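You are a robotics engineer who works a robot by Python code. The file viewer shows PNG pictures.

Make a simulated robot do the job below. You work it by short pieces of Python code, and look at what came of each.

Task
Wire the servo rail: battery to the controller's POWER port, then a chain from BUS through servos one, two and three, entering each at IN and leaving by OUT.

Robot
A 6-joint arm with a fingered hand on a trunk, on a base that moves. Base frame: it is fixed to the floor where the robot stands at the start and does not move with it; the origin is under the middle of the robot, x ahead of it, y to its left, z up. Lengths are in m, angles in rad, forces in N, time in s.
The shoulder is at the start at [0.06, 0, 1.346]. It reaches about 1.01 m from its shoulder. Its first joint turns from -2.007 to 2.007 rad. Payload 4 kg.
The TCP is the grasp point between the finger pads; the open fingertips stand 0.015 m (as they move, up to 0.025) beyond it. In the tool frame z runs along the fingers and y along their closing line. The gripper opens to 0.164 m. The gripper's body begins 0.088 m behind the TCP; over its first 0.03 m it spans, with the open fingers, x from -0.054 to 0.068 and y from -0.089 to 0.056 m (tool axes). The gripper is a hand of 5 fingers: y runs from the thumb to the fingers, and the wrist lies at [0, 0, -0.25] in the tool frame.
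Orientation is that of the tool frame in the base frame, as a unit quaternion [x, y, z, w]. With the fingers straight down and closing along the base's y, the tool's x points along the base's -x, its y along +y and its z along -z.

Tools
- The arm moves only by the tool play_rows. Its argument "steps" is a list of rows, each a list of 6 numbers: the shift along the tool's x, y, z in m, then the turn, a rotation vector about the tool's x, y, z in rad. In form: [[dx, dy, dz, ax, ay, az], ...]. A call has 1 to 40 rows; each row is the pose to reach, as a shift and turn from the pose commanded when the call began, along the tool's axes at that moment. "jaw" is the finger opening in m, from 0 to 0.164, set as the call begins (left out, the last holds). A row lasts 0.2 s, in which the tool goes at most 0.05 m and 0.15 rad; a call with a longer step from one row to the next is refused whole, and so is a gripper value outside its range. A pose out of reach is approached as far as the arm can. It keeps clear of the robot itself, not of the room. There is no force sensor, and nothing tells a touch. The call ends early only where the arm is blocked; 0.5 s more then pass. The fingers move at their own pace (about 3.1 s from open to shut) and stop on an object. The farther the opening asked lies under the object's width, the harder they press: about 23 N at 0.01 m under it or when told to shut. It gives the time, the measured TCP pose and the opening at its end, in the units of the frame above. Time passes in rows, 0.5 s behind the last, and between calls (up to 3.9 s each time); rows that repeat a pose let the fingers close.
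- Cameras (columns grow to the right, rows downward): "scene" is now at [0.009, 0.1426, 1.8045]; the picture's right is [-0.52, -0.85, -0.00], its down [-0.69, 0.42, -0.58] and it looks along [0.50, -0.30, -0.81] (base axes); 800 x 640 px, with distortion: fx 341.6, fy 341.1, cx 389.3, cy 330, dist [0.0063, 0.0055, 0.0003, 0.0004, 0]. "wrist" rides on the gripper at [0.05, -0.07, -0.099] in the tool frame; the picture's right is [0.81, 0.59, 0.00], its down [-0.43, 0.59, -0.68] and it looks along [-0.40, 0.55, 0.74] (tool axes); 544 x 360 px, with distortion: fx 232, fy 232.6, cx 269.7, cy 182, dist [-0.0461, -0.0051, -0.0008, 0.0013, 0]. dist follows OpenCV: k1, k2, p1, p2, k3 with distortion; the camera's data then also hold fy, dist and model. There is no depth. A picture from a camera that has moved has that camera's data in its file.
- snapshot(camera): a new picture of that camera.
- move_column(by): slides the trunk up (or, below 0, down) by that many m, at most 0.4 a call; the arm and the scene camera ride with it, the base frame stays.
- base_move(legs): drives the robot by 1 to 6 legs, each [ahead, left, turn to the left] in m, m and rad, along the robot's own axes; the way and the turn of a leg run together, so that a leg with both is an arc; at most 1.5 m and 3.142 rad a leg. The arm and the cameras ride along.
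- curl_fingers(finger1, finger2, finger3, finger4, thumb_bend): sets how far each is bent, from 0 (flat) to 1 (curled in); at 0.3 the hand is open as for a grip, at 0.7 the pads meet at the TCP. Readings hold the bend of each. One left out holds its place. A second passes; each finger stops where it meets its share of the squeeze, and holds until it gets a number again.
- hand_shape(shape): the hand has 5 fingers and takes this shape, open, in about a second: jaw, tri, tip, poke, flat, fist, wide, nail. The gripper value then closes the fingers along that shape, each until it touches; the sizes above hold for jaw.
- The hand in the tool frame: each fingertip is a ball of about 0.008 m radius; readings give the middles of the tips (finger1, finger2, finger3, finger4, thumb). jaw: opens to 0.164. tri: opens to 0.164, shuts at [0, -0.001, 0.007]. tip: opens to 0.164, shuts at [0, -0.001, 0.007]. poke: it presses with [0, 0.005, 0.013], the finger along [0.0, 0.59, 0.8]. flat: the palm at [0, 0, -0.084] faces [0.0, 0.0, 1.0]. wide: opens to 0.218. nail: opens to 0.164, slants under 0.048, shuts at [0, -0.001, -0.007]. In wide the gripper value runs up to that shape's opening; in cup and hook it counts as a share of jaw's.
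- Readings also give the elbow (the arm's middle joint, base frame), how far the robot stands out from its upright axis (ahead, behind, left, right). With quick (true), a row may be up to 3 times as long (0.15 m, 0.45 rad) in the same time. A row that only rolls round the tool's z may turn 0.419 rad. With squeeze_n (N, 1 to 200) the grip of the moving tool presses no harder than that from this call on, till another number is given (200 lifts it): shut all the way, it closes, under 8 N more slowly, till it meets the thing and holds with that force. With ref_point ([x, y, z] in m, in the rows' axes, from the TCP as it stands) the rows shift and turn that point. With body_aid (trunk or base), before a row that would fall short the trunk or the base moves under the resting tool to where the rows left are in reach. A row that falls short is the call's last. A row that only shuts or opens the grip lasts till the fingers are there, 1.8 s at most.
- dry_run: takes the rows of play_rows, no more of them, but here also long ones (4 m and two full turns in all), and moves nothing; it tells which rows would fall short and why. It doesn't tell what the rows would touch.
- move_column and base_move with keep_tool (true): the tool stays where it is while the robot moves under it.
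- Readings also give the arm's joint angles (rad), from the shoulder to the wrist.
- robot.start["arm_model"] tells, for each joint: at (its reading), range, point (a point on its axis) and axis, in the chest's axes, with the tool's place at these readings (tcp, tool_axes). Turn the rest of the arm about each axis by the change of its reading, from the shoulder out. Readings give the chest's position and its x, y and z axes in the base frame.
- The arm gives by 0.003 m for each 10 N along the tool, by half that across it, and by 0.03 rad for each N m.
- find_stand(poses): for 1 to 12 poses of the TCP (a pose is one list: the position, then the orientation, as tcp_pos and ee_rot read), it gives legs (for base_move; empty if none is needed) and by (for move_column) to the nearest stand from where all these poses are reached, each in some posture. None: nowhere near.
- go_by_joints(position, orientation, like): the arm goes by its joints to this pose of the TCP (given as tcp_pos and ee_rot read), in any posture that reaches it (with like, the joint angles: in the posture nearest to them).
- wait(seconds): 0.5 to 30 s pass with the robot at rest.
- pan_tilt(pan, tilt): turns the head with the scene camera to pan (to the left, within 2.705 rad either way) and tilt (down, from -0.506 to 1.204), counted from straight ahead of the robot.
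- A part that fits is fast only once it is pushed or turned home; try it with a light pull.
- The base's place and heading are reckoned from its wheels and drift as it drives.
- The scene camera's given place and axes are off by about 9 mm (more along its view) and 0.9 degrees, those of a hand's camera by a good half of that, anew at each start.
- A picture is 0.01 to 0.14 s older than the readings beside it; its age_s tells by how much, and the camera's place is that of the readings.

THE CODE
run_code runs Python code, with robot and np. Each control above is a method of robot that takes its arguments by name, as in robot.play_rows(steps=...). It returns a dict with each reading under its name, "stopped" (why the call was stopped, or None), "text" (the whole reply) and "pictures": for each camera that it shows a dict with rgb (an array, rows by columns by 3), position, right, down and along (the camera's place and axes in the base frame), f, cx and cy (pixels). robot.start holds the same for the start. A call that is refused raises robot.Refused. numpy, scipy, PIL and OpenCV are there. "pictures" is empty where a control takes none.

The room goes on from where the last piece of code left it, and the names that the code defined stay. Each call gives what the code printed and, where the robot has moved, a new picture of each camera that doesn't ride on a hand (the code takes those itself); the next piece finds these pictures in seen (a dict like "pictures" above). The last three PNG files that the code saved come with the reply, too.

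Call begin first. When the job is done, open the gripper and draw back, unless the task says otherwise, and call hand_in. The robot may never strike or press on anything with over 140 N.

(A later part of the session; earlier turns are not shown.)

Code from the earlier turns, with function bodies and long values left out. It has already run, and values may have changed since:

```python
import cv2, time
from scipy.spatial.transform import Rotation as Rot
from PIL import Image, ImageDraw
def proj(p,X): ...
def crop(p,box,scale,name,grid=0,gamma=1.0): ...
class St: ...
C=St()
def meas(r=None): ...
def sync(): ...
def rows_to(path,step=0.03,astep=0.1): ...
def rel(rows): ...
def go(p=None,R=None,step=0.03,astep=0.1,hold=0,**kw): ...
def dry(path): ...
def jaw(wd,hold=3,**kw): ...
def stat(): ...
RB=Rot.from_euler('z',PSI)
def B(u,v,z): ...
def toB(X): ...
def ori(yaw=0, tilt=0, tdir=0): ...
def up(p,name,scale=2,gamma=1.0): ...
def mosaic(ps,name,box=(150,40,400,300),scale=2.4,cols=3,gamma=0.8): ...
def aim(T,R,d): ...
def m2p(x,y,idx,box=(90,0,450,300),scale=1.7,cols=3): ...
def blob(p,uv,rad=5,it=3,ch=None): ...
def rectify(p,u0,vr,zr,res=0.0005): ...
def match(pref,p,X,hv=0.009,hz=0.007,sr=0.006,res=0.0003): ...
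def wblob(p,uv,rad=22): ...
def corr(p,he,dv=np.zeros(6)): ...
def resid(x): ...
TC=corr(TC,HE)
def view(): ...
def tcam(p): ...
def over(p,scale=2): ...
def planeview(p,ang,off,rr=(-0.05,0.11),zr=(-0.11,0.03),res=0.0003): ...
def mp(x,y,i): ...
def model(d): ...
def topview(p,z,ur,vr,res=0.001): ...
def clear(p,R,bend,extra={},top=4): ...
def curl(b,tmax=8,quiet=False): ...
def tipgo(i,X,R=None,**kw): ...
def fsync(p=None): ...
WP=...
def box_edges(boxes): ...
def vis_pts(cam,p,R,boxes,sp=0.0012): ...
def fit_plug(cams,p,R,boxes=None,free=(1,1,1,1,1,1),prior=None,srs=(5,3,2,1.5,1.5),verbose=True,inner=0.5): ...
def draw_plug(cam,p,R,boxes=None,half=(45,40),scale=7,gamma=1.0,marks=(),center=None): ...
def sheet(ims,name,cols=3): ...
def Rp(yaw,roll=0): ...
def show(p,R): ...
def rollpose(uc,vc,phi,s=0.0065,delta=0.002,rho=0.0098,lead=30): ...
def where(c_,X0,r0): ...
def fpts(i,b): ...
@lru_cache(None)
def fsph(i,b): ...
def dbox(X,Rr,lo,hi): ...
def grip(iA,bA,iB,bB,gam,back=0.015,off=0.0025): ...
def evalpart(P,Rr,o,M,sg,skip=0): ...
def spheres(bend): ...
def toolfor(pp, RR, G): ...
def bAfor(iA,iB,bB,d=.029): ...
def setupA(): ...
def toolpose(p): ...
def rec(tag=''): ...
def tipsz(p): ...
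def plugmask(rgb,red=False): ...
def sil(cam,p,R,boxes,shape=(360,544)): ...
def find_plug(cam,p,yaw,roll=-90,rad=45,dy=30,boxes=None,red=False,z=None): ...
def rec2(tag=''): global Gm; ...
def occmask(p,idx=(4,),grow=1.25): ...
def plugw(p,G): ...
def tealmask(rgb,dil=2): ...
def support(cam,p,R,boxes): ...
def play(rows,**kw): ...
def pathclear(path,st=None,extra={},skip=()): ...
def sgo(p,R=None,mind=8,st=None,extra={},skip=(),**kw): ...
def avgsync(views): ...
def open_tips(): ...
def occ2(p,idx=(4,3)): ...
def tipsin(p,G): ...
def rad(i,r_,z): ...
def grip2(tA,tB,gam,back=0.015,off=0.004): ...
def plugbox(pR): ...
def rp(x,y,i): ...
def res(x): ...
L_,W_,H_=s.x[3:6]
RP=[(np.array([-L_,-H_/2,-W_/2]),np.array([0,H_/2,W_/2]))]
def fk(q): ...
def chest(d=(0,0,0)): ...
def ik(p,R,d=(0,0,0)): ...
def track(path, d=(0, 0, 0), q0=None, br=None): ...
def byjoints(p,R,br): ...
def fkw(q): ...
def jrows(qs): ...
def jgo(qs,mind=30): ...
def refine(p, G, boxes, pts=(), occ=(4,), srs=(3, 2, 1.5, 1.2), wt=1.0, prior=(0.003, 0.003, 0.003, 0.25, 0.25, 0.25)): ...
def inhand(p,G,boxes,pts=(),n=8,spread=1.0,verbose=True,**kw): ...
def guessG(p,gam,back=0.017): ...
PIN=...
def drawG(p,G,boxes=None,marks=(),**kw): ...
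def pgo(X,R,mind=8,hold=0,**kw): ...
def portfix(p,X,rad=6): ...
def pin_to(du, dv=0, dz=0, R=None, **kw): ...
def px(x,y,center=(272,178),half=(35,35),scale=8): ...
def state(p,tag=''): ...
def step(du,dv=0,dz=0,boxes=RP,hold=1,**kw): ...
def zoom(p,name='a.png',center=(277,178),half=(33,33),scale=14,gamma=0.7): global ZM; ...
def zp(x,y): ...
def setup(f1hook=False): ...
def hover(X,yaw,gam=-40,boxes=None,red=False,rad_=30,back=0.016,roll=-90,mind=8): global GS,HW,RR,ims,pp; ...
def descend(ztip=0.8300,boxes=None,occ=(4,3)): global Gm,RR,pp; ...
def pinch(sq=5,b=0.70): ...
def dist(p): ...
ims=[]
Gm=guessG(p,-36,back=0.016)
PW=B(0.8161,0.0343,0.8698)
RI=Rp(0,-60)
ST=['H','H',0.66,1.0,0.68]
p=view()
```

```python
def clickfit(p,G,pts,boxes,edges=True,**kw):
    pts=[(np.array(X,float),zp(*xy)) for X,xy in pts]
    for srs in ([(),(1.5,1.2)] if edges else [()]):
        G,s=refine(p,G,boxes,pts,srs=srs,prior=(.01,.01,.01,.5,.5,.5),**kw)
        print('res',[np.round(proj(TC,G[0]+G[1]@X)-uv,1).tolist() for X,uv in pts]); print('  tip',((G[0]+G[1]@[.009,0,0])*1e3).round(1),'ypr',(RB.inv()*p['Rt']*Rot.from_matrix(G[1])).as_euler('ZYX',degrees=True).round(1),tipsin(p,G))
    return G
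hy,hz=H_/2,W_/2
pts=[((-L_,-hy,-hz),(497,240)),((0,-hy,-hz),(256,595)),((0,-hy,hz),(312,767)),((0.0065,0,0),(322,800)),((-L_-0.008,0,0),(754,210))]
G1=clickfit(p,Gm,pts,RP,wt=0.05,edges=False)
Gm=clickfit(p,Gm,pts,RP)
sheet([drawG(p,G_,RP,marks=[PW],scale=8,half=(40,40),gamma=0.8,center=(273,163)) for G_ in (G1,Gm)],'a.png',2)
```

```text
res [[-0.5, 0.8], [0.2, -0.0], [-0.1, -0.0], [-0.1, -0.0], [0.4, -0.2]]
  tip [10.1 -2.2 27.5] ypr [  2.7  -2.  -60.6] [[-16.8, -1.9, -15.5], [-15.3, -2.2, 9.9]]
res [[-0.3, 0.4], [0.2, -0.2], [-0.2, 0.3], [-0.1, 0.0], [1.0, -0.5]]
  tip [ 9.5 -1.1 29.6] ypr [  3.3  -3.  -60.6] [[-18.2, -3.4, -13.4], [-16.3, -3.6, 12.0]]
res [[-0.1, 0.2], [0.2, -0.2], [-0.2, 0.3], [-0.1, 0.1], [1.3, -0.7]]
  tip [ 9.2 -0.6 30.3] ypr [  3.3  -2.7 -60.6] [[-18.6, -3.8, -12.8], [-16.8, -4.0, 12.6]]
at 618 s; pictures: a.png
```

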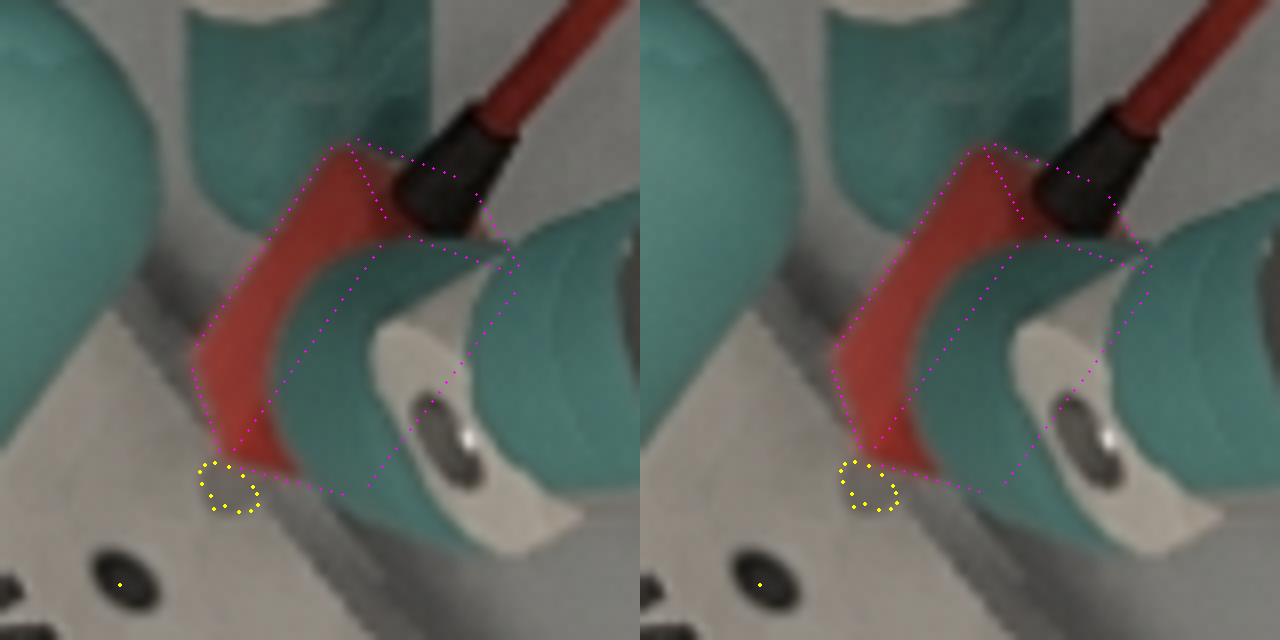

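```python
def shiftof(pref,p,c,half=7,sr=6):
    c=np.round(c).astype(int); f=lambda a:(a[...,0].astype(np.float32)-a[...,1]) if REDMODE else a.astype(np.float32).mean(2)
    a=f(pref['rgb'])[c[1]-half:c[1]+half+1,c[0]-half:c[0]+half+1]; b=f(p['rgb'])[c[1]-half-sr:c[1]+half+sr+1,c[0]-half-sr:c[0]+half+sr+1]
    a=cv2.resize(a,None,fx=5,fy=5,interpolation=cv2.INTER_CUBIC); b=cv2.resize(b,None,fx=5,fy=5,interpolation=cv2.INTER_CUBIC)
    cc=cv2.matchTemplate(b,a,cv2.TM_CCOEFF_NORMED); j,i=np.unravel_index(cc.argmax(),cc.shape); return (np.array([i,j])/5-sr).round(1)
REDMODE=True; pref=p
def step(du,dv=0,dz=0,boxes=RP,hold=1,**kw):
    pin_to(du,dv,dz,hold=hold,step=0.004,**kw); p=view(); state(p,(np.array([du,dv,dz])*1e3).round(1))
    print('     plug shift px',shiftof(pref,p,proj(TC,Gm[0]+Gm[1]@[0,-hy,0])))
    ims.append(drawG(p,Gm,boxes,marks=[PW],scale=6,half=(35,35),gamma=0.8,center=CEN)); return p
CEN=(273,163); fsync(p); vs=[]; ims=[]
for du in (-0.020,-0.018,-0.016):
    p=step(du); vs.append(p)
avgsync(vs); fx=[toB(portfix(q,PW)) for q in vs]; print(np.array(fx)); PW=B(*np.mean(fx,0))
pt,Rt=toolfor(PW,RI,Gm); los=Gm[0]+Gm[1]@[0.0065,0,0]-TC['position']; los=toB(Rt.apply(los/np.linalg.norm(los))); print('los',los)
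for s_ in (-0.007,-0.003,-0.001):
    p=step(*(np.array([-0.0082,0,0])+los*s_))
sheet(ims,'a.png',3)
```

```text
[-20.   0.   0.] err [-0.4  1.6 -0.1] tips [[-9.2, 11.5, 8.9], [-0.1, -12.0, 5.3]]
     plug shift px [0.2 0.2]
[-18.   0.   0.] err [0.9 0.7 1.1] tips [[-9.2, 11.5, 8.9], [-0.1, -12.0, 5.3]]
     plug shift px [0.  0.2]
[-16.   0.   0.] err [0.3 1.8 1.2] tips [[-9.2, 11.5, 8.9], [-0.1, -12.0, 5.3]]
     plug shift px [0.2 0.2]
[[0.8161 0.0341 0.8682]
 [0.8161 0.0336 0.8692]
 [0.8161 0.0352 0.8709]]
los [ 0.5108 -0.3307 -0.7935]
[-11.8   2.3   5.6] err [-1.  -0.3 -0. ] tips [[-9.2, 11.5, 8.9], [-0.1, -12.0, 5.3]]
     plug shift px [0. 0.]
[-9.7  1.   2.4] err [-0.3 -1.  -1.4] tips [[-9.2, 11.5, 8.9], [-0.1, -12.0, 5.3]]
     plug shift px [0.  0.2]
[-8.7  0.3  0.8] err [-0.1 -1.  -0.5] tips [[-9.2, 11.5, 8.9], [0.3, -11.3, 4.9]]
     plug shift px [0.  0.2]
at 621 s; pictures: scene, a.png
```

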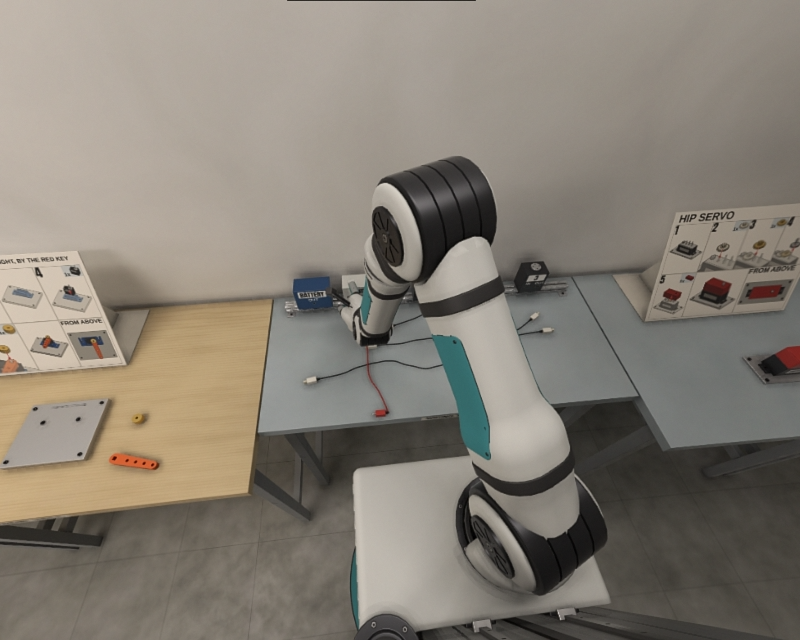

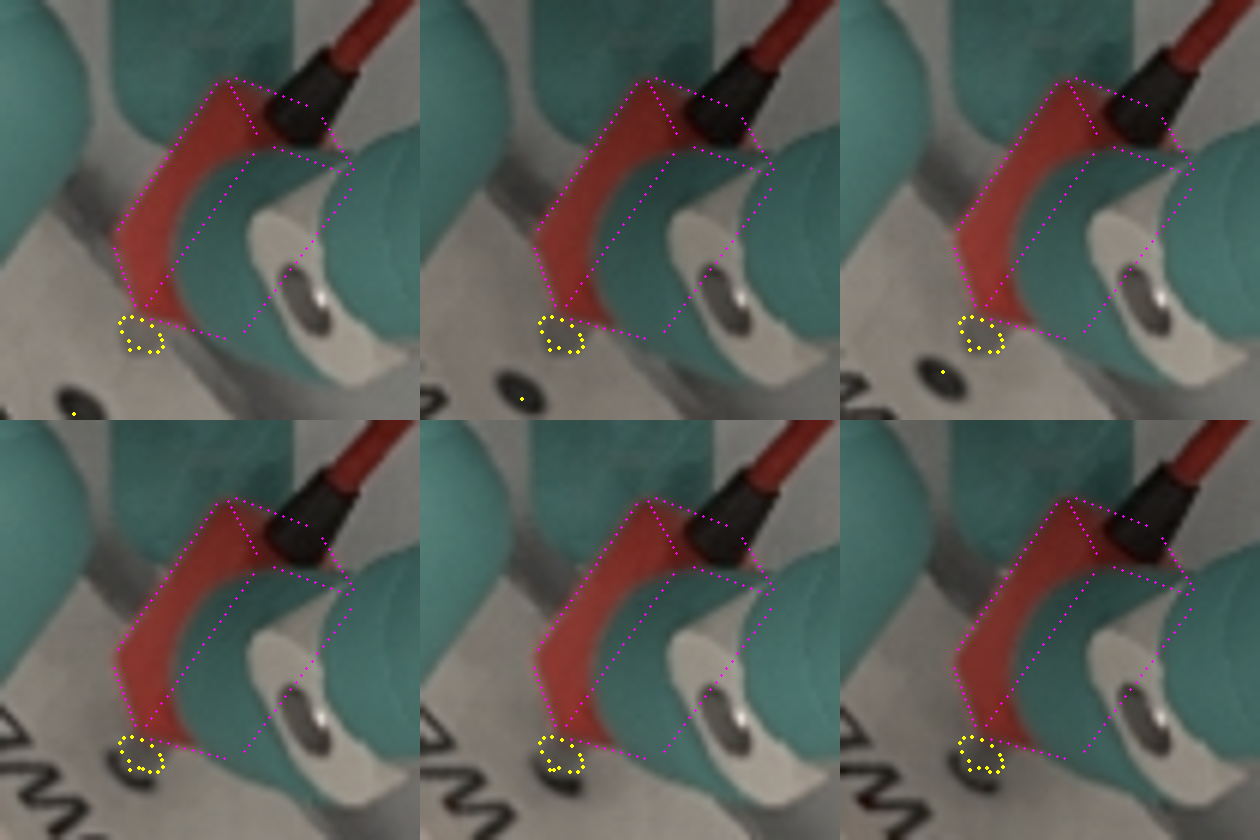

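```python
ims=[]
for d_ in ((-0.0078,-0.0002,-0.0002),(-0.0065,0,0),(-0.0052,0,0),(-0.0039,0,0),(-0.0026,0,0),(-0.0013,0,0)):
    p=step(*d_)
    if np.linalg.norm(shiftof(pref,p,proj(TC,Gm[0]+Gm[1]@[0,-hy,0])))>1.5: break
sheet(ims,'a.png',3)
```

```text
[-7.8 -0.2 -0.2] err [-0.  -0.2 -1.3] tips [[-9.2, 11.5, 8.9], [0.3, -11.3, 4.9]]
     plug shift px [0.4 0.8]
[-6.5  0.   0. ] err [-0.2 -0.1 -0.9] tips [[-9.2, 11.5, 8.9], [0.3, -10.9, 4.5]]
     plug shift px [-0.4  2.6]
at 623 s; pictures: scene, a.png
```

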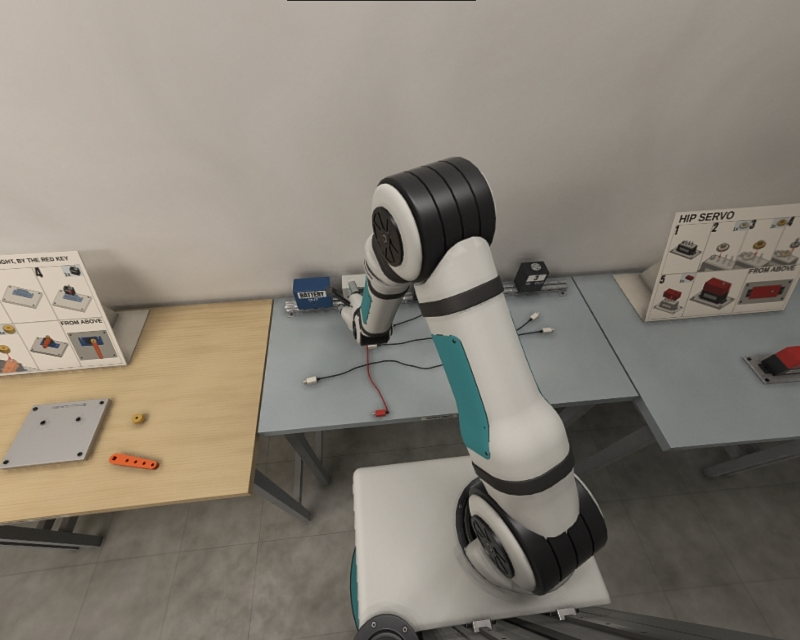

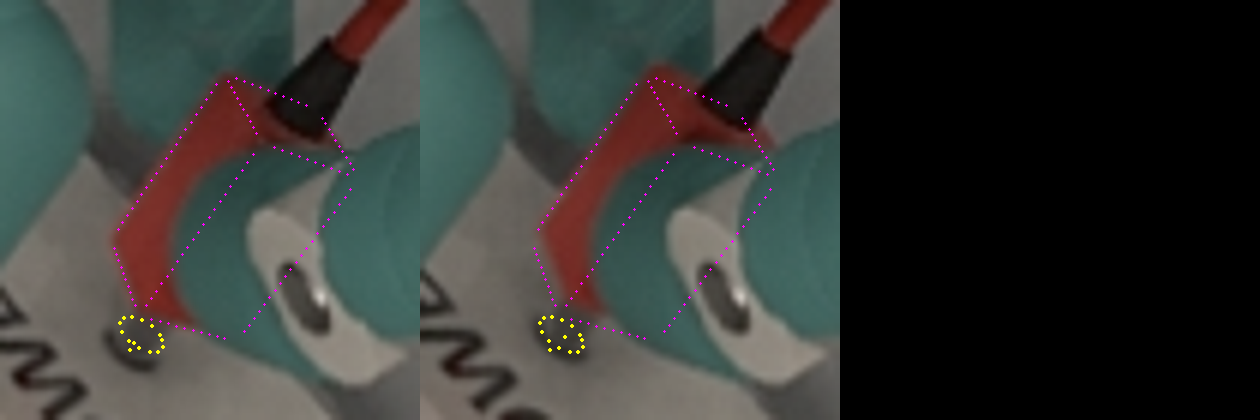

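```python
import inspect
print(Gm); print(PW, toB(PW)); print(TC)
p=view()
from PIL import Image
Image.fromarray(p['rgb']).resize((1088,720),Image.LANCZOS).save('w.png')
```

```text
(array([ 0.0036, -0.001 ,  0.0232]), array([[ 0.6212, -0.7212,  0.3067],
       [ 0.0418, -0.3603, -0.9319],
       [ 0.7826,  0.5917, -0.1937]]))
[ 0.8158 -0.0417  0.8694] [0.8161 0.0343 0.8694]
{'position': array([ 0.0497, -0.0745, -0.1036]), 'right': array([0.8104, 0.5859, 0.0017]), 'down': array([-0.4319,  0.5993, -0.674 ]), 'along': array([-0.3959,  0.5455,  0.7387]), 'f': 232.0, 'cx': 269.7, 'cy': 182.0, 'fy': 232.6, 'dist': array([-0.0461, -0.0051, -0.0008,  0.0013,  0.    ]), 'model': 'radial', 'age_s': 0.073, 'rgb': array([[[ 41,  35,  27],
        [168, 159, 149],
        [163, 154, 142],
        ...,
        [ 55,  65,  60],
        [ 49,  70,  66],
        [ 56,  82,  78]],

       [[164, 157, 147],
        [165, 157, 146],
        [161, 152, 141],
        ...,
        [ 62,  70,  63],
        [ 52,  70,  65],
        [ 60,  85,  80]],

       [[162, 154, 143],
        [162, 153, 142],
        [161, 153, 142],
        ...,
        [149, 153, 144],
        [ 61,  76,  70],
        [ 60,  84,  78]],

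       ...,

       [[148, 138, 125],
        [148, 138, 125],
        [149, 139, 126],
        ...,
        [239, 220, 199],
        [238, 218, 195],
        [242, 221, 198]],

       [[148, 139, 126],
        [148, 138, 125],
        [149, 138, 126],
        ...,
        [240, 222, 200],
        [240, 220, 197],
        [228, 208, 186]],

       [[149, 139, 126],
        [148, 137, 125],
        [148, 137, 125],
        ...,
        [239, 220, 198],
        [241, 220, 198],
        [220, 200, 179]]], shape=(360, 544, 3), dtype=uint8), 'pm': array([ 0.7413, -0.1115,  0.9956]), 'Rm': Rotation.from_matrix(array([[-0.9031,  0.4294,  0.0098],
                            [ 0.4294,  0.9031, -0.0022],
                            [-0.0098,  0.0022, -0.9999]])), 'pc': array([ 0.7417, -0.114 ,  0.9958]), 'Rc': Rotation.from_matrix(array([[-0.9039,  0.4278, -0.    ],
                            [ 0.4278,  0.9039, -0.    ],
                            [ 0.    , -0.    , -1.    ]])), 'tips': array([[ 0.1128, -0.0363, -0.0103],
       [ 0.0696,  0.0966, -0.0104],
       [-0.0697,  0.0949, -0.0113],
       [-0.1103, -0.0351, -0.0096],
       [-0.0007, -0.1165, -0.013 ]])}
at 623 s; pictures: w.png
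```

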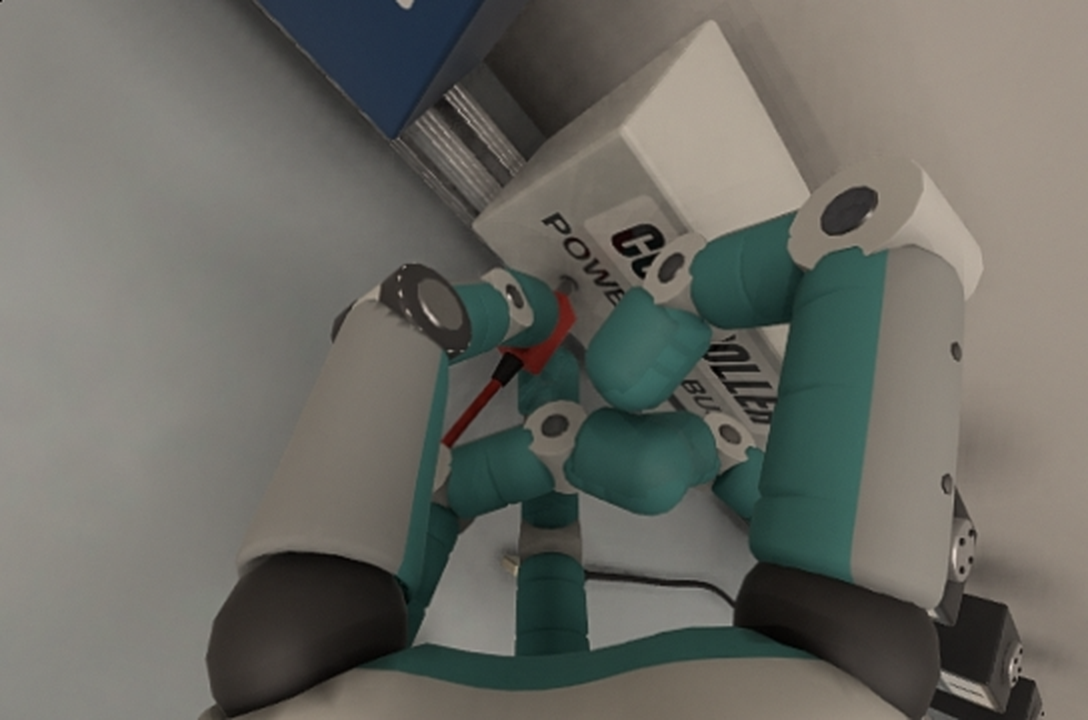

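```python
print(RP,WP,PIN,hy)
zoom(p,'a.png',center=(279,152),half=(24,24),scale=18,gamma=0.6)
s=robot.snapshot(camera='scene')['pictures']['scene']
Image.fromarray(s['rgb']).save('s.png')
print({k:v for k,v in C.r.items() if k not in('pictures','text')})
```

```text
[(array([-0.0236, -0.0064, -0.0061]), array([0.    , 0.0064, 0.0061]))] [(array([-0.0238, -0.0061, -0.0065]), array([0.    , 0.0061, 0.0065])), (array([ 0.    , -0.0059, -0.0023]), array([0.0088, 0.0059, 0.0023]))] [array([0.0068, 0.0027, 0.    ]), array([0.0068, 0.0024, 0.0013]), array([0.0068, 0.0015, 0.0023]), array([0.0068, 0.0002, 0.0027]), array([ 0.0068, -0.0011,  0.0025]), array([ 0.0068, -0.0022,  0.0016]), array([ 0.0068, -0.0027,  0.0004]), array([ 0.0068, -0.0026, -0.001 ]), array([ 0.0068, -0.0018, -0.0021]), array([ 0.0068, -0.0006, -0.0027]), array([ 0.0068,  0.0008, -0.0026]), array([ 0.0068,  0.0019, -0.0019]), array([ 0.0068,  0.0026, -0.0008]), array([0.0093, 0.    , 0.    ])] 0.006386586468217366
{'stopped': None, 'time_s': 622.7, 'tcp_pos': [0.7881, -0.0422, 0.8793], 'ee_rot': [0.896, -0.059, 0.436, -0.059], 'gripper_width': 0.0301, 'shape': 'fingers', 'bend': [0.75, 0.76, 0.66, 1.0, 0.68], 'fingertips': [[0.0265, -0.0084, -0.0318], [0.0144, 0.0215, -0.0322], [-0.0092, 0.0115, 0.0089], [0.0198, 0.0065, -0.0473], [0.0003, -0.0109, 0.0045]], 'joint angles': [-0.394, 0.714, 0.0, 2.119, 0.323, -0.616, 1.649], 'elbow': [0.4364, -0.1049, 1.4078], "joints allow a turn about the tool's z of": [1.222, -4.538], 'trunk travel left (down, up)': [-0.691, 0.299], 'robot x, y, heading': [0.134, -0.1813, -0.088], 'stands out': [0.666, 0.333, 0.317, 0.314], 'chest position': [0.1313, -0.1761, 1.1651], 'chest axes': [[0.9959, -0.0905, -0.0014], [0.0905, 0.9959, -0.0016], [0.0016, 0.0014, 1.0]], 'head pan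, tilt': [-0.099, 0.948]}
at 623 s; pictures: a.png, s.png
```

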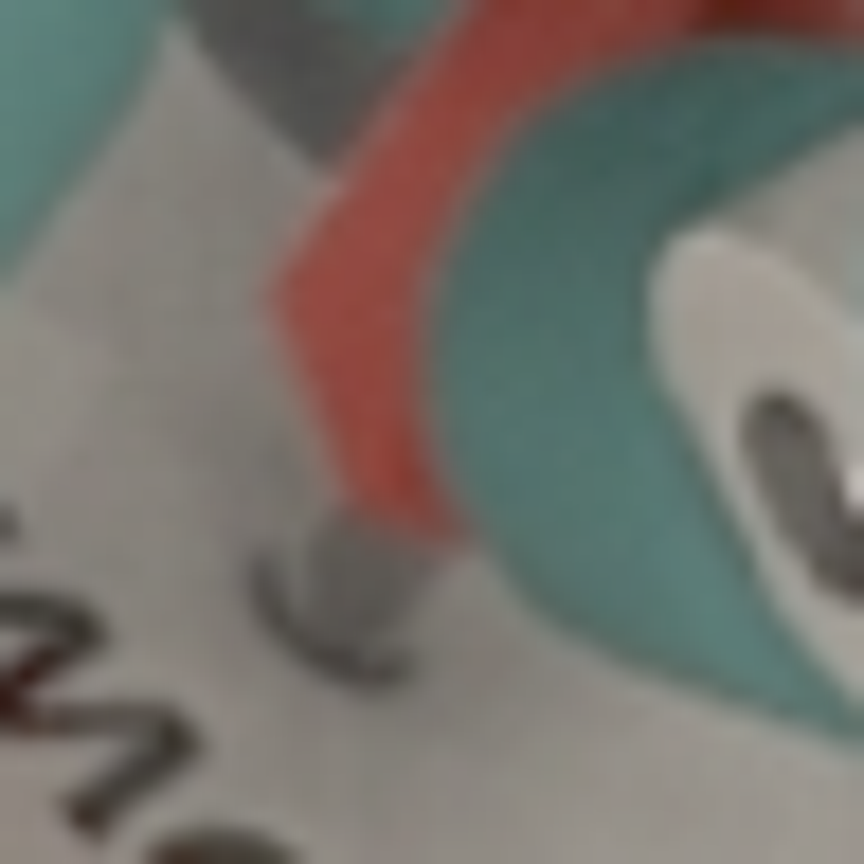

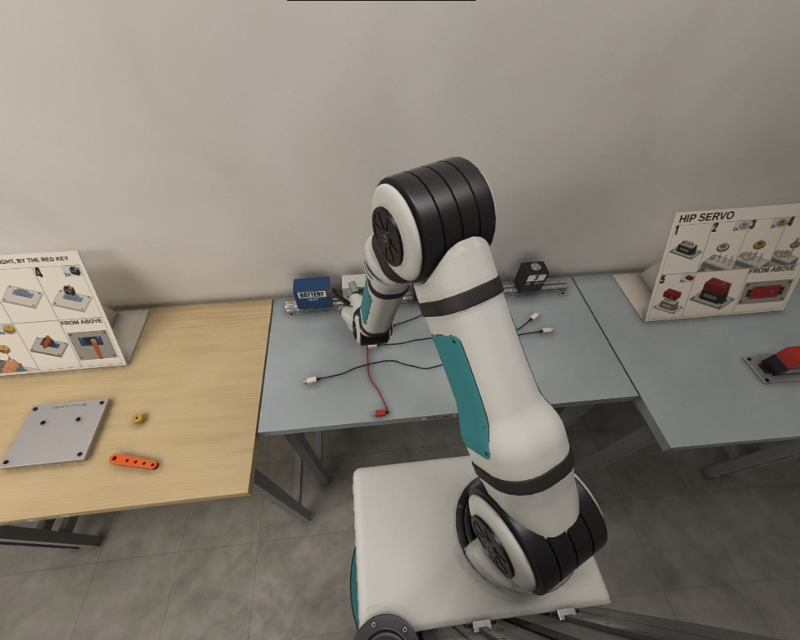

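```python
def zz(p,center=(279,152),half=(20,20),scale=12,gamma=0.7,marks=()):
    im=crop(p,(center[0]-half[0],center[1]-half[1],center[0]+half[0],center[1]+half[1]),scale,None,gamma=gamma)
    d=ImageDraw.Draw(im)
    for X,c in marks:
        uv=proj(p,X); x=(uv[0]-center[0]+half[0]+.5)*scale; y=(uv[1]-center[1]+half[1]+.5)*scale
        d.ellipse([x-1.5,y-1.5,x+1.5,y+1.5],fill=c)
    return np.array(im)
mk=[(PW+B(0,0.0032*np.cos(a),0.0032*np.sin(a)),(255,255,0)) for a in np.linspace(0,6.28,24)]+[(PW+B(0,0,0.008),(0,0,255)),(PW+B(0,0.008,0),(0,255,0)),(PW+B(-0.008,0,0),(255,0,255))]
sheet([zz(pref),zz(p),zz(pref,marks=mk),zz(p,marks=mk)],'a.png',2)
print(toB(pref['pc']-p['pc'])*1e3, toB(pref['pt']-p['pt'])*1e3)
print(p['rgb'][136:150,277:290].mean(2).astype(int))
sheet(ims[-6:],'b.png',3)
```

```text
[-14.0555   0.4625  -0.4353] [-15.7055   1.0779  -1.3022]
[[76 73 72 70 68 69 73 76 75 75 79 84 86]
 [74 73 67 60 52 49 56 67 71 73 77 80 81]
 [73 70 60 44 32 33 32 38 52 67 74 77 77]
 [71 68 60 46 41 41 30 28 31 45 63 73 75]
 [73 70 66 58 50 43 39 38 36 33 45 62 72]
 [72 72 66 54 43 38 40 40 42 40 32 48 68]
 [76 71 61 49 42 40 42 41 45 51 36 39 61]
 [77 68 55 47 42 43 43 42 48 56 44 38 57]
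 [72 60 48 47 44 44 43 42 47 59 50 44 58]
 [58 54 50 47 45 44 45 44 49 62 58 57 64]
 [49 46 46 47 46 46 44 47 56 67 66 68 68]
 [50 46 44 46 46 46 47 54 64 65 66 69 69]
 [53 48 43 43 47 47 53 64 66 63 65 68 68]
 [53 50 42 42 48 51 52 63 66 63 63 67 69]]
at 623 s; pictures: a.png, b.png
```

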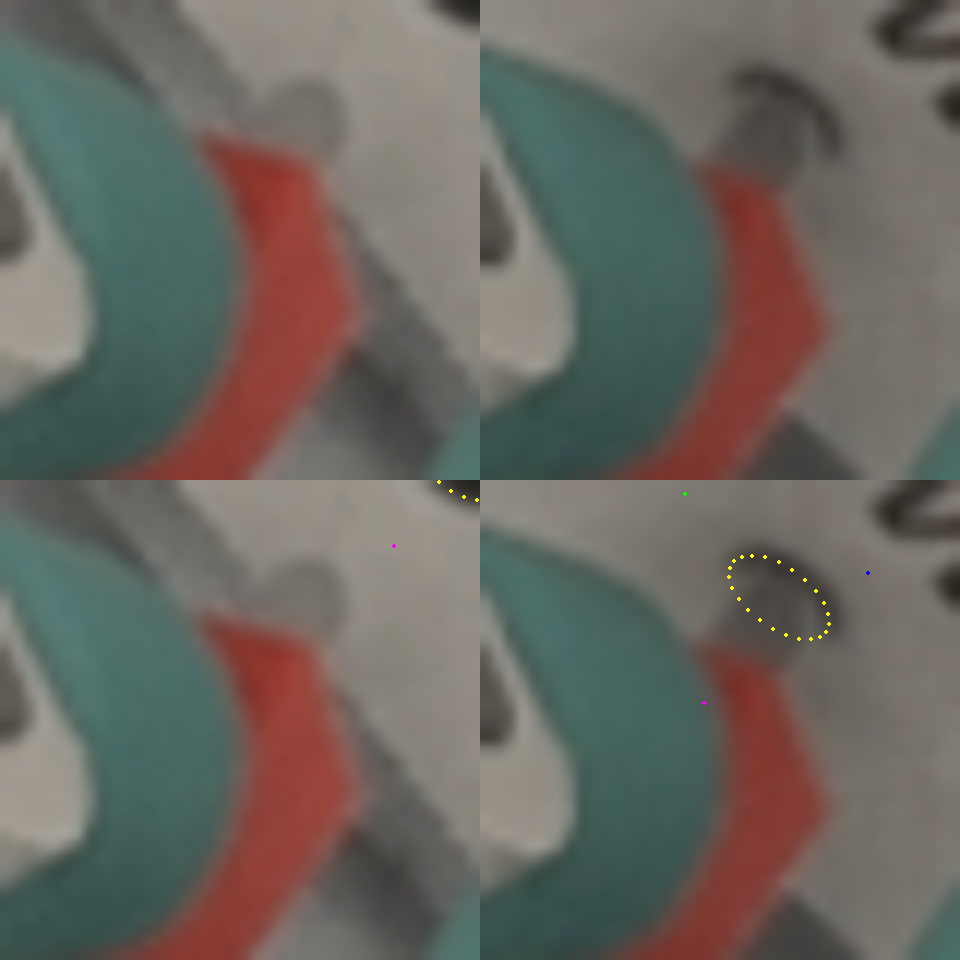

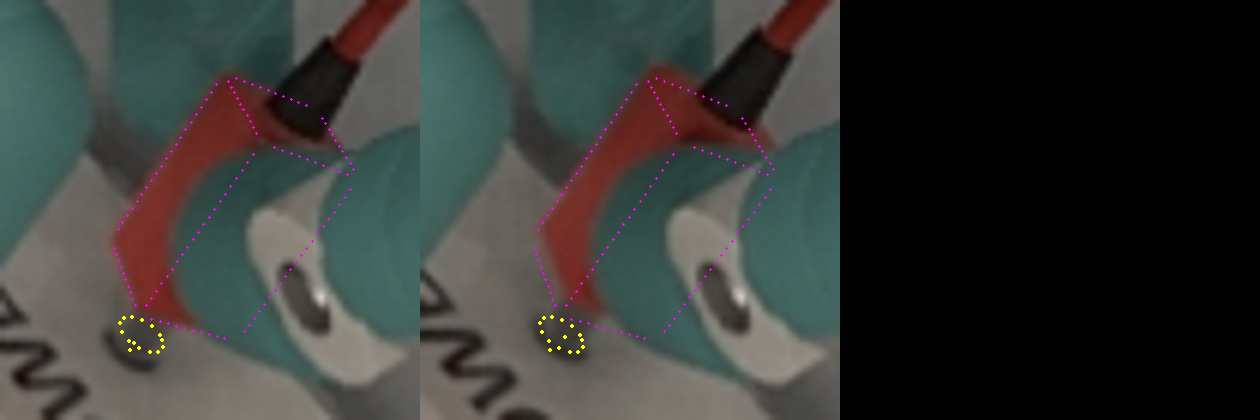

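```python
ims=[]; Z=[zz(p)]
p=step(-0.0088,0.0002,0.0005); Z.append(zz(p))
p=step(-0.0088,0.0006,0.0016); Z.append(zz(p))
p=step(-0.0070,0.0006,0.0016); Z.append(zz(p))
sheet(Z,'a.png',2); sheet(ims,'b.png',3)
```

```text
[-8.8  0.2  0.5] err [-0.2 -0.8 -0.8] tips [[-9.2, 11.5, 8.9], [0.3, -10.9, 4.5]]
     plug shift px [-0.2  2.2]
[-8.8  0.6  1.6] err [ 0.3 -0.2  0.3] tips [[-9.2, 11.5, 8.9], [0.3, -10.9, 4.5]]
     plug shift px [-0.2  2.2]
[-7.   0.6  1.6] err [-0.2  0.4  0.3] tips [[-9.2, 11.5, 8.9], [0.3, -10.9, 4.5]]
     plug shift px [-0.6  2.4]
at 624 s; pictures: scene, a.png, b.png
```

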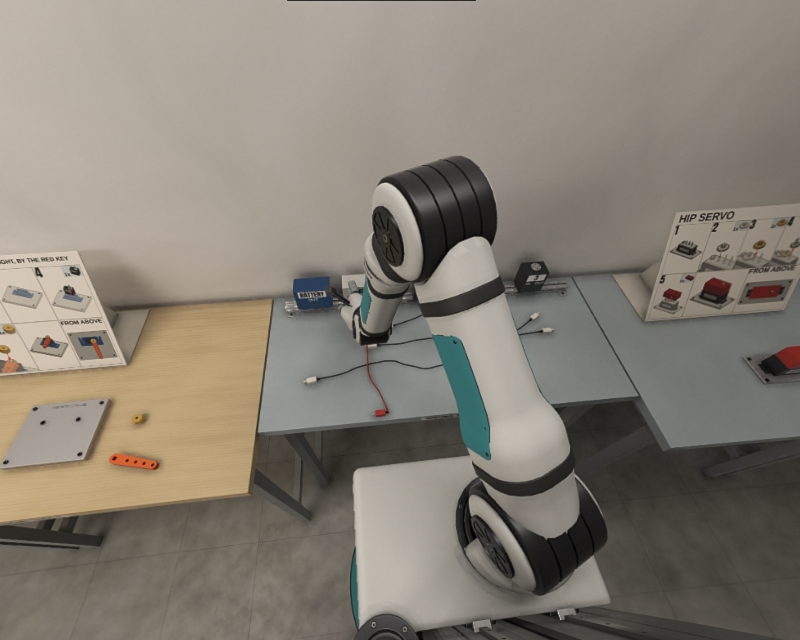

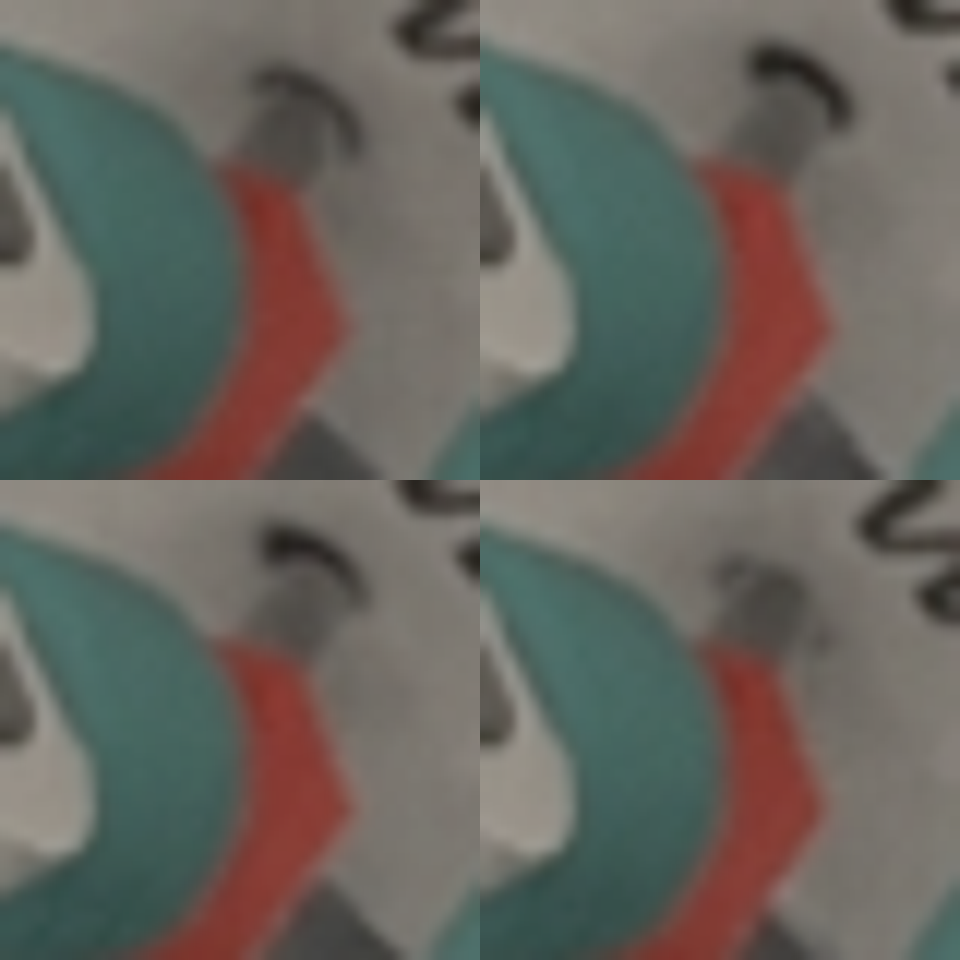

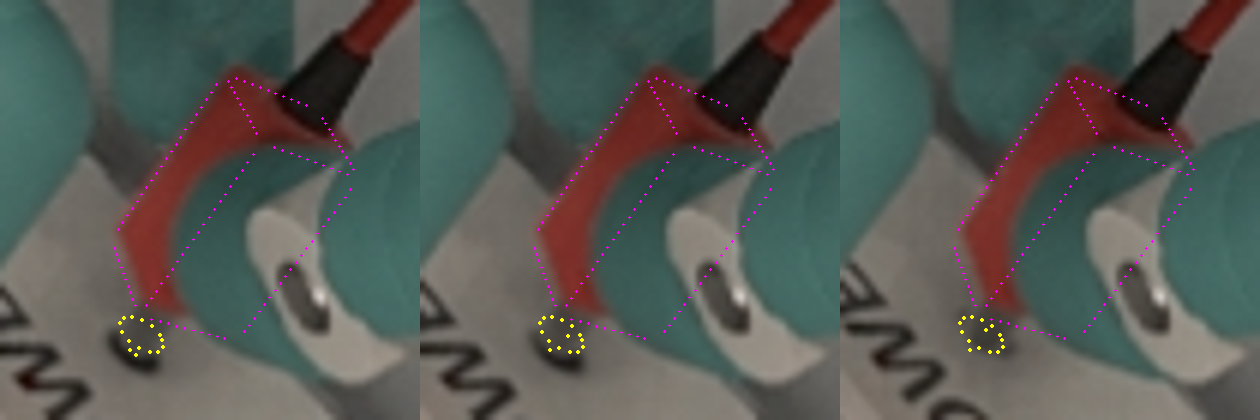

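```python
Z=[Z[-1]]
p=step(-0.0055,0.0006,0.0014); Z.append(zz(p))
sheet(Z,'a.png',2); sheet(ims[-2:],'b.png',2)
```

```text
[-5.5  0.6  1.4] err [-0.3  0.   0.7] tips [[-9.2, 11.5, 8.9], [0.3, -10.9, 4.5]]
     plug shift px [-1.   4.4]
at 625 s; pictures: scene, a.png, b.png
```

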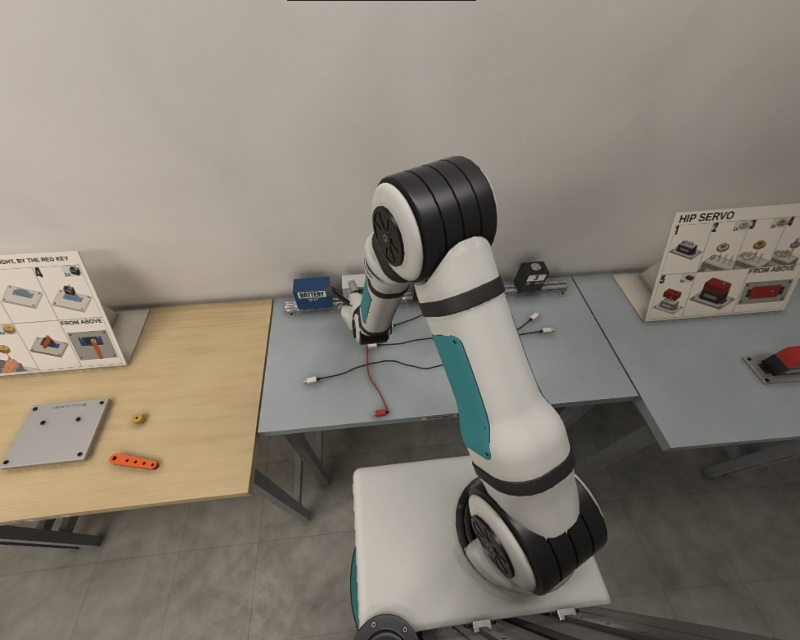

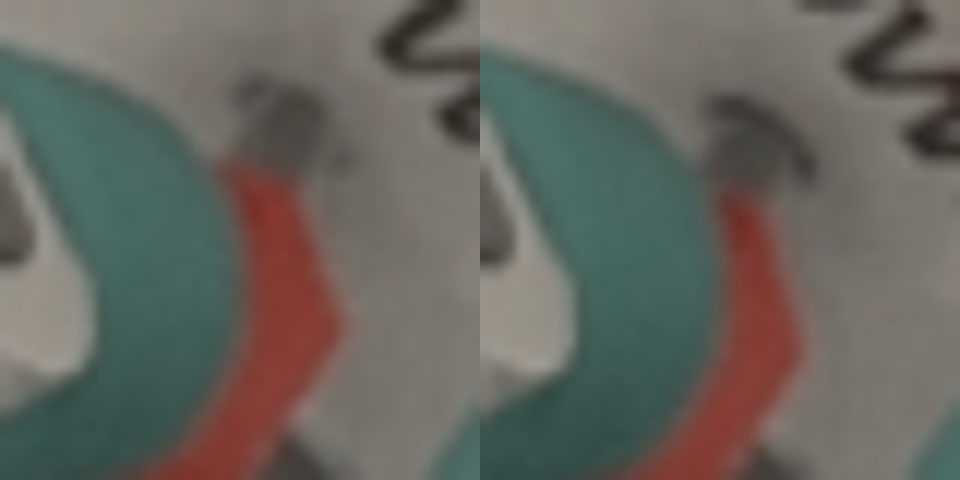

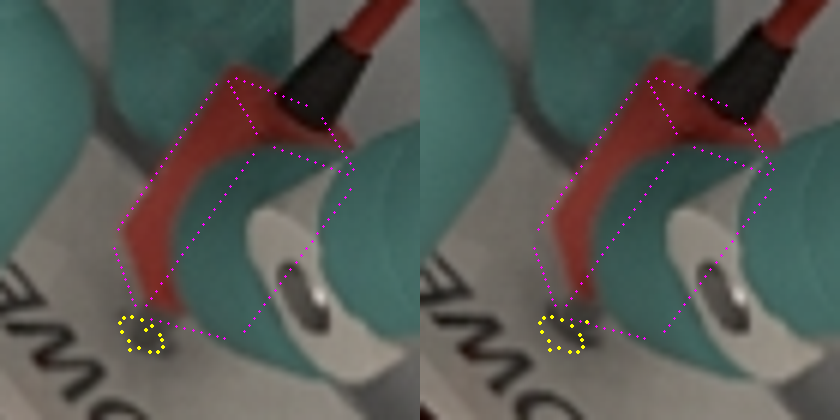

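```python
print(tipsin(p,Gm), (RB.inv()*p['Rt']*Rot.from_matrix(Gm[1])).as_euler('ZYX',degrees=True))
print(C.r['text'][:1500])
zoom(p,'a.png',center=(270,166),half=(33,33),scale=14,gamma=0.6)
```

```text
[[-18.6, -3.8, -12.8], [-17.1, -5.2, 11.8]] [ -0.2636   0.252  -59.9361]
time_s: 624.6
tcp_pos: [0.7886, -0.0412, 0.882]
ee_rot: [0.896, -0.059, 0.436, -0.059]
gripper_width: 0.0301
shape: fingers
bend: [0.75, 0.76, 0.66, 1.0, 0.68]
fingertips: [[0.0265, -0.0084, -0.0318], [0.0144, 0.0215, -0.0322], [-0.0092, 0.0115, 0.0089], [0.0198, 0.0065, -0.0473], [0.0003, -0.0109, 0.0045]]
joint angles: [-0.396, 0.707, 0.0, 2.119, 0.328, -0.609, 1.646]
elbow: [0.4372, -0.1036, 1.4079]
joints allow a turn about the tool's z of: [1.222, -4.538]
trunk travel left (down, up): [-0.691, 0.299]
robot x, y, heading: [0.134, -0.1813, -0.088]
stands out: [0.667, 0.333, 0.317, 0.314]
chest position: [0.1312, -0.1761, 1.1651]
chest axes: [[0.9959, -0.0905, -0.0014], [0.0905, 0.9959, -0.0016], [0.0015, 0.0014, 1.0]]
head pan, tilt: [-0.099, 0.948]
at 625 s; pictures: a.png
```

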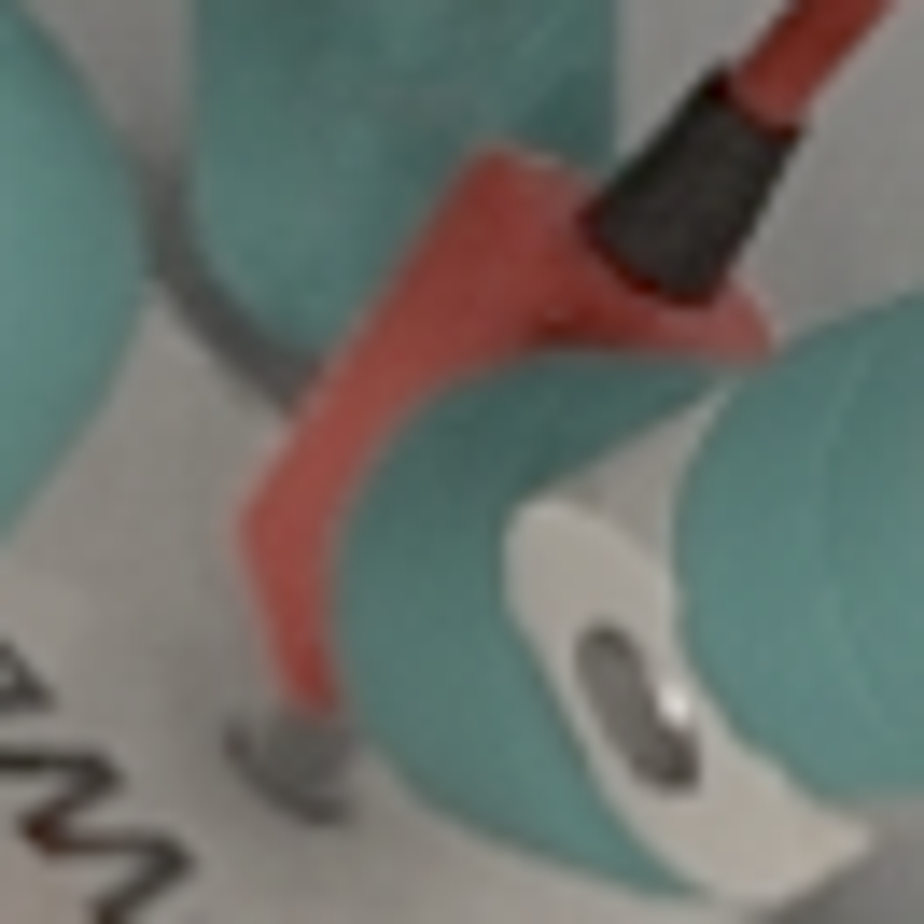

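```python
ims=[]; pref2=p
play([(C.p,C.R)],squeeze_n=22); C.r=robot.curl_fingers(finger3=0.72); p=view(); state(p); print(C.r['bend'],dist(p))
Z=[zz(pref2,center=(270,166),half=(33,33),scale=7),zz(p,center=(270,166),half=(33,33),scale=7)]
sheet(Z,'a.png',2)
```

```text
err [ 0.4 -0.2  0.9] tips [[-2.7, 7.6, 5.6], [0.3, -15.8, 7.1]]
[0.75, 0.76, 0.7, 1.0, 0.7] 23.63916242171029
at 626 s; pictures: scene, a.png
```

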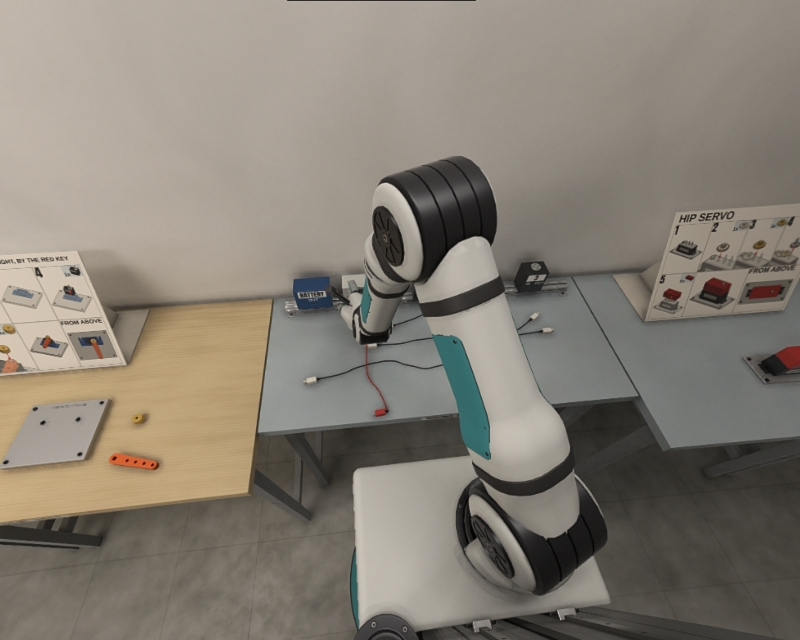

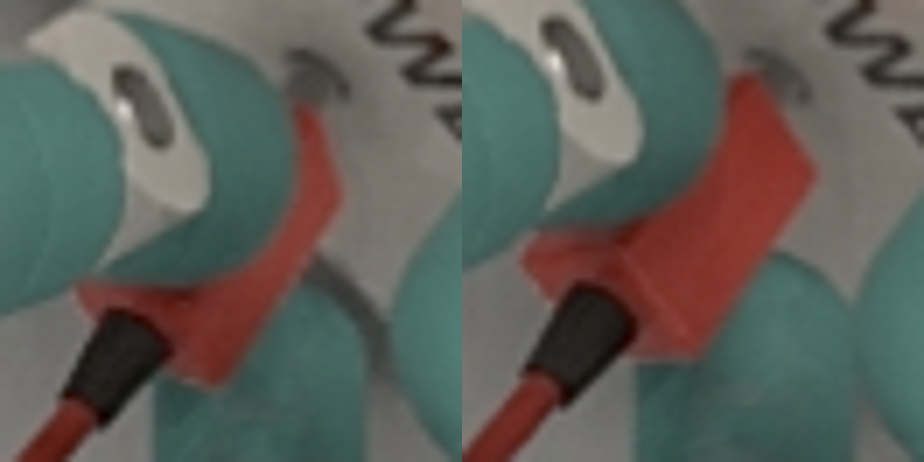

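```python
C.r=robot.wait(seconds=0.5); p=view(); state(p); print(C.r['bend'],dist(p))
zoom(p,'a.png',center=(270,166),half=(33,33),scale=14,gamma=0.6)
```

```text
err [ 0.3 -0.2  0.6] tips [[-2.7, 7.6, 5.6], [0.3, -15.8, 7.1]]
[0.75, 0.76, 0.7, 1.0, 0.7] 23.63916242171029
at 627 s; pictures: scene, a.png
```

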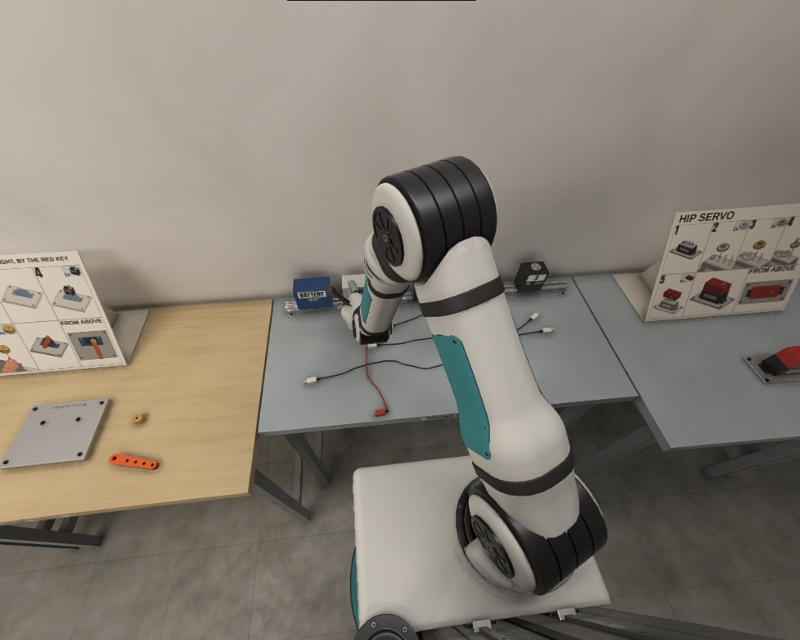

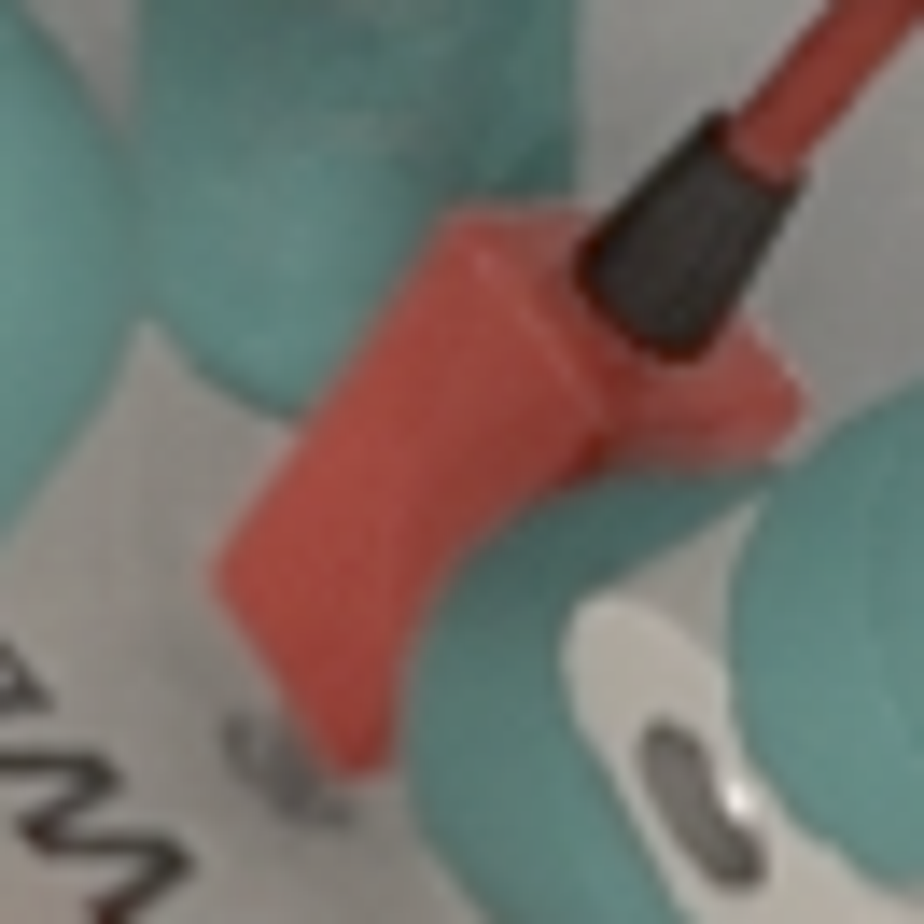

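```python
Lr,Hy,Hz=0.0236,0.0064,0.0061
G2=clickfit(p,Gm,[((0,-Hy,-Hz),(205,572)),((0,-Hy,Hz),(348,797)),((-Lr,-Hy,-Hz),(450,203)),((-Lr,-Hy,Hz),(612,442)),((-Lr,Hy,Hz),(822,402))],RP)
def wpose(p,G): return p['pt']+p['Rt'].apply(G[0]), p['Rt']*Rot.from_matrix(G[1])
X,R=wpose(p,G2); print('front rel port',toB(X-PW)*1e3,'tip',toB(X+R.apply([.0093,0,0])-PW)*1e3, toB(portfix(p,PW)-PW)*1e3)
Image.fromarray(drawG(p,G2,RP,marks=[PW],scale=12,half=(35,35),gamma=0.8,center=(270,166))).save('a.png')
```

```text
res [[-0.1, -0.1], [0.3, 0.3], [-0.0, -0.7], [-0.0, 0.1], [-0.0, 0.1]]
  tip [ 6.7 -2.1 26. ] ypr [ -6.2  12.7 -83.4] [[-11.4, -0.7, -13.4], [-12.8, -2.9, 10.1]]
res [[-0.1, -0.2], [0.3, 0.3], [-0.0, -1.0], [-0.0, 0.0], [0.2, 0.0]]
  tip [ 6.5 -1.5 26.9] ypr [ -6.2  12.3 -83.8] [[-12.2, -1.4, -13.0], [-13.6, -3.7, 10.5]]
front rel port [-8.7432  0.9894  4.3253] tip [0.2915 0.0082 2.3499] [-0.     -0.1743 -0.4995]
at 627 s; pictures: a.png
```

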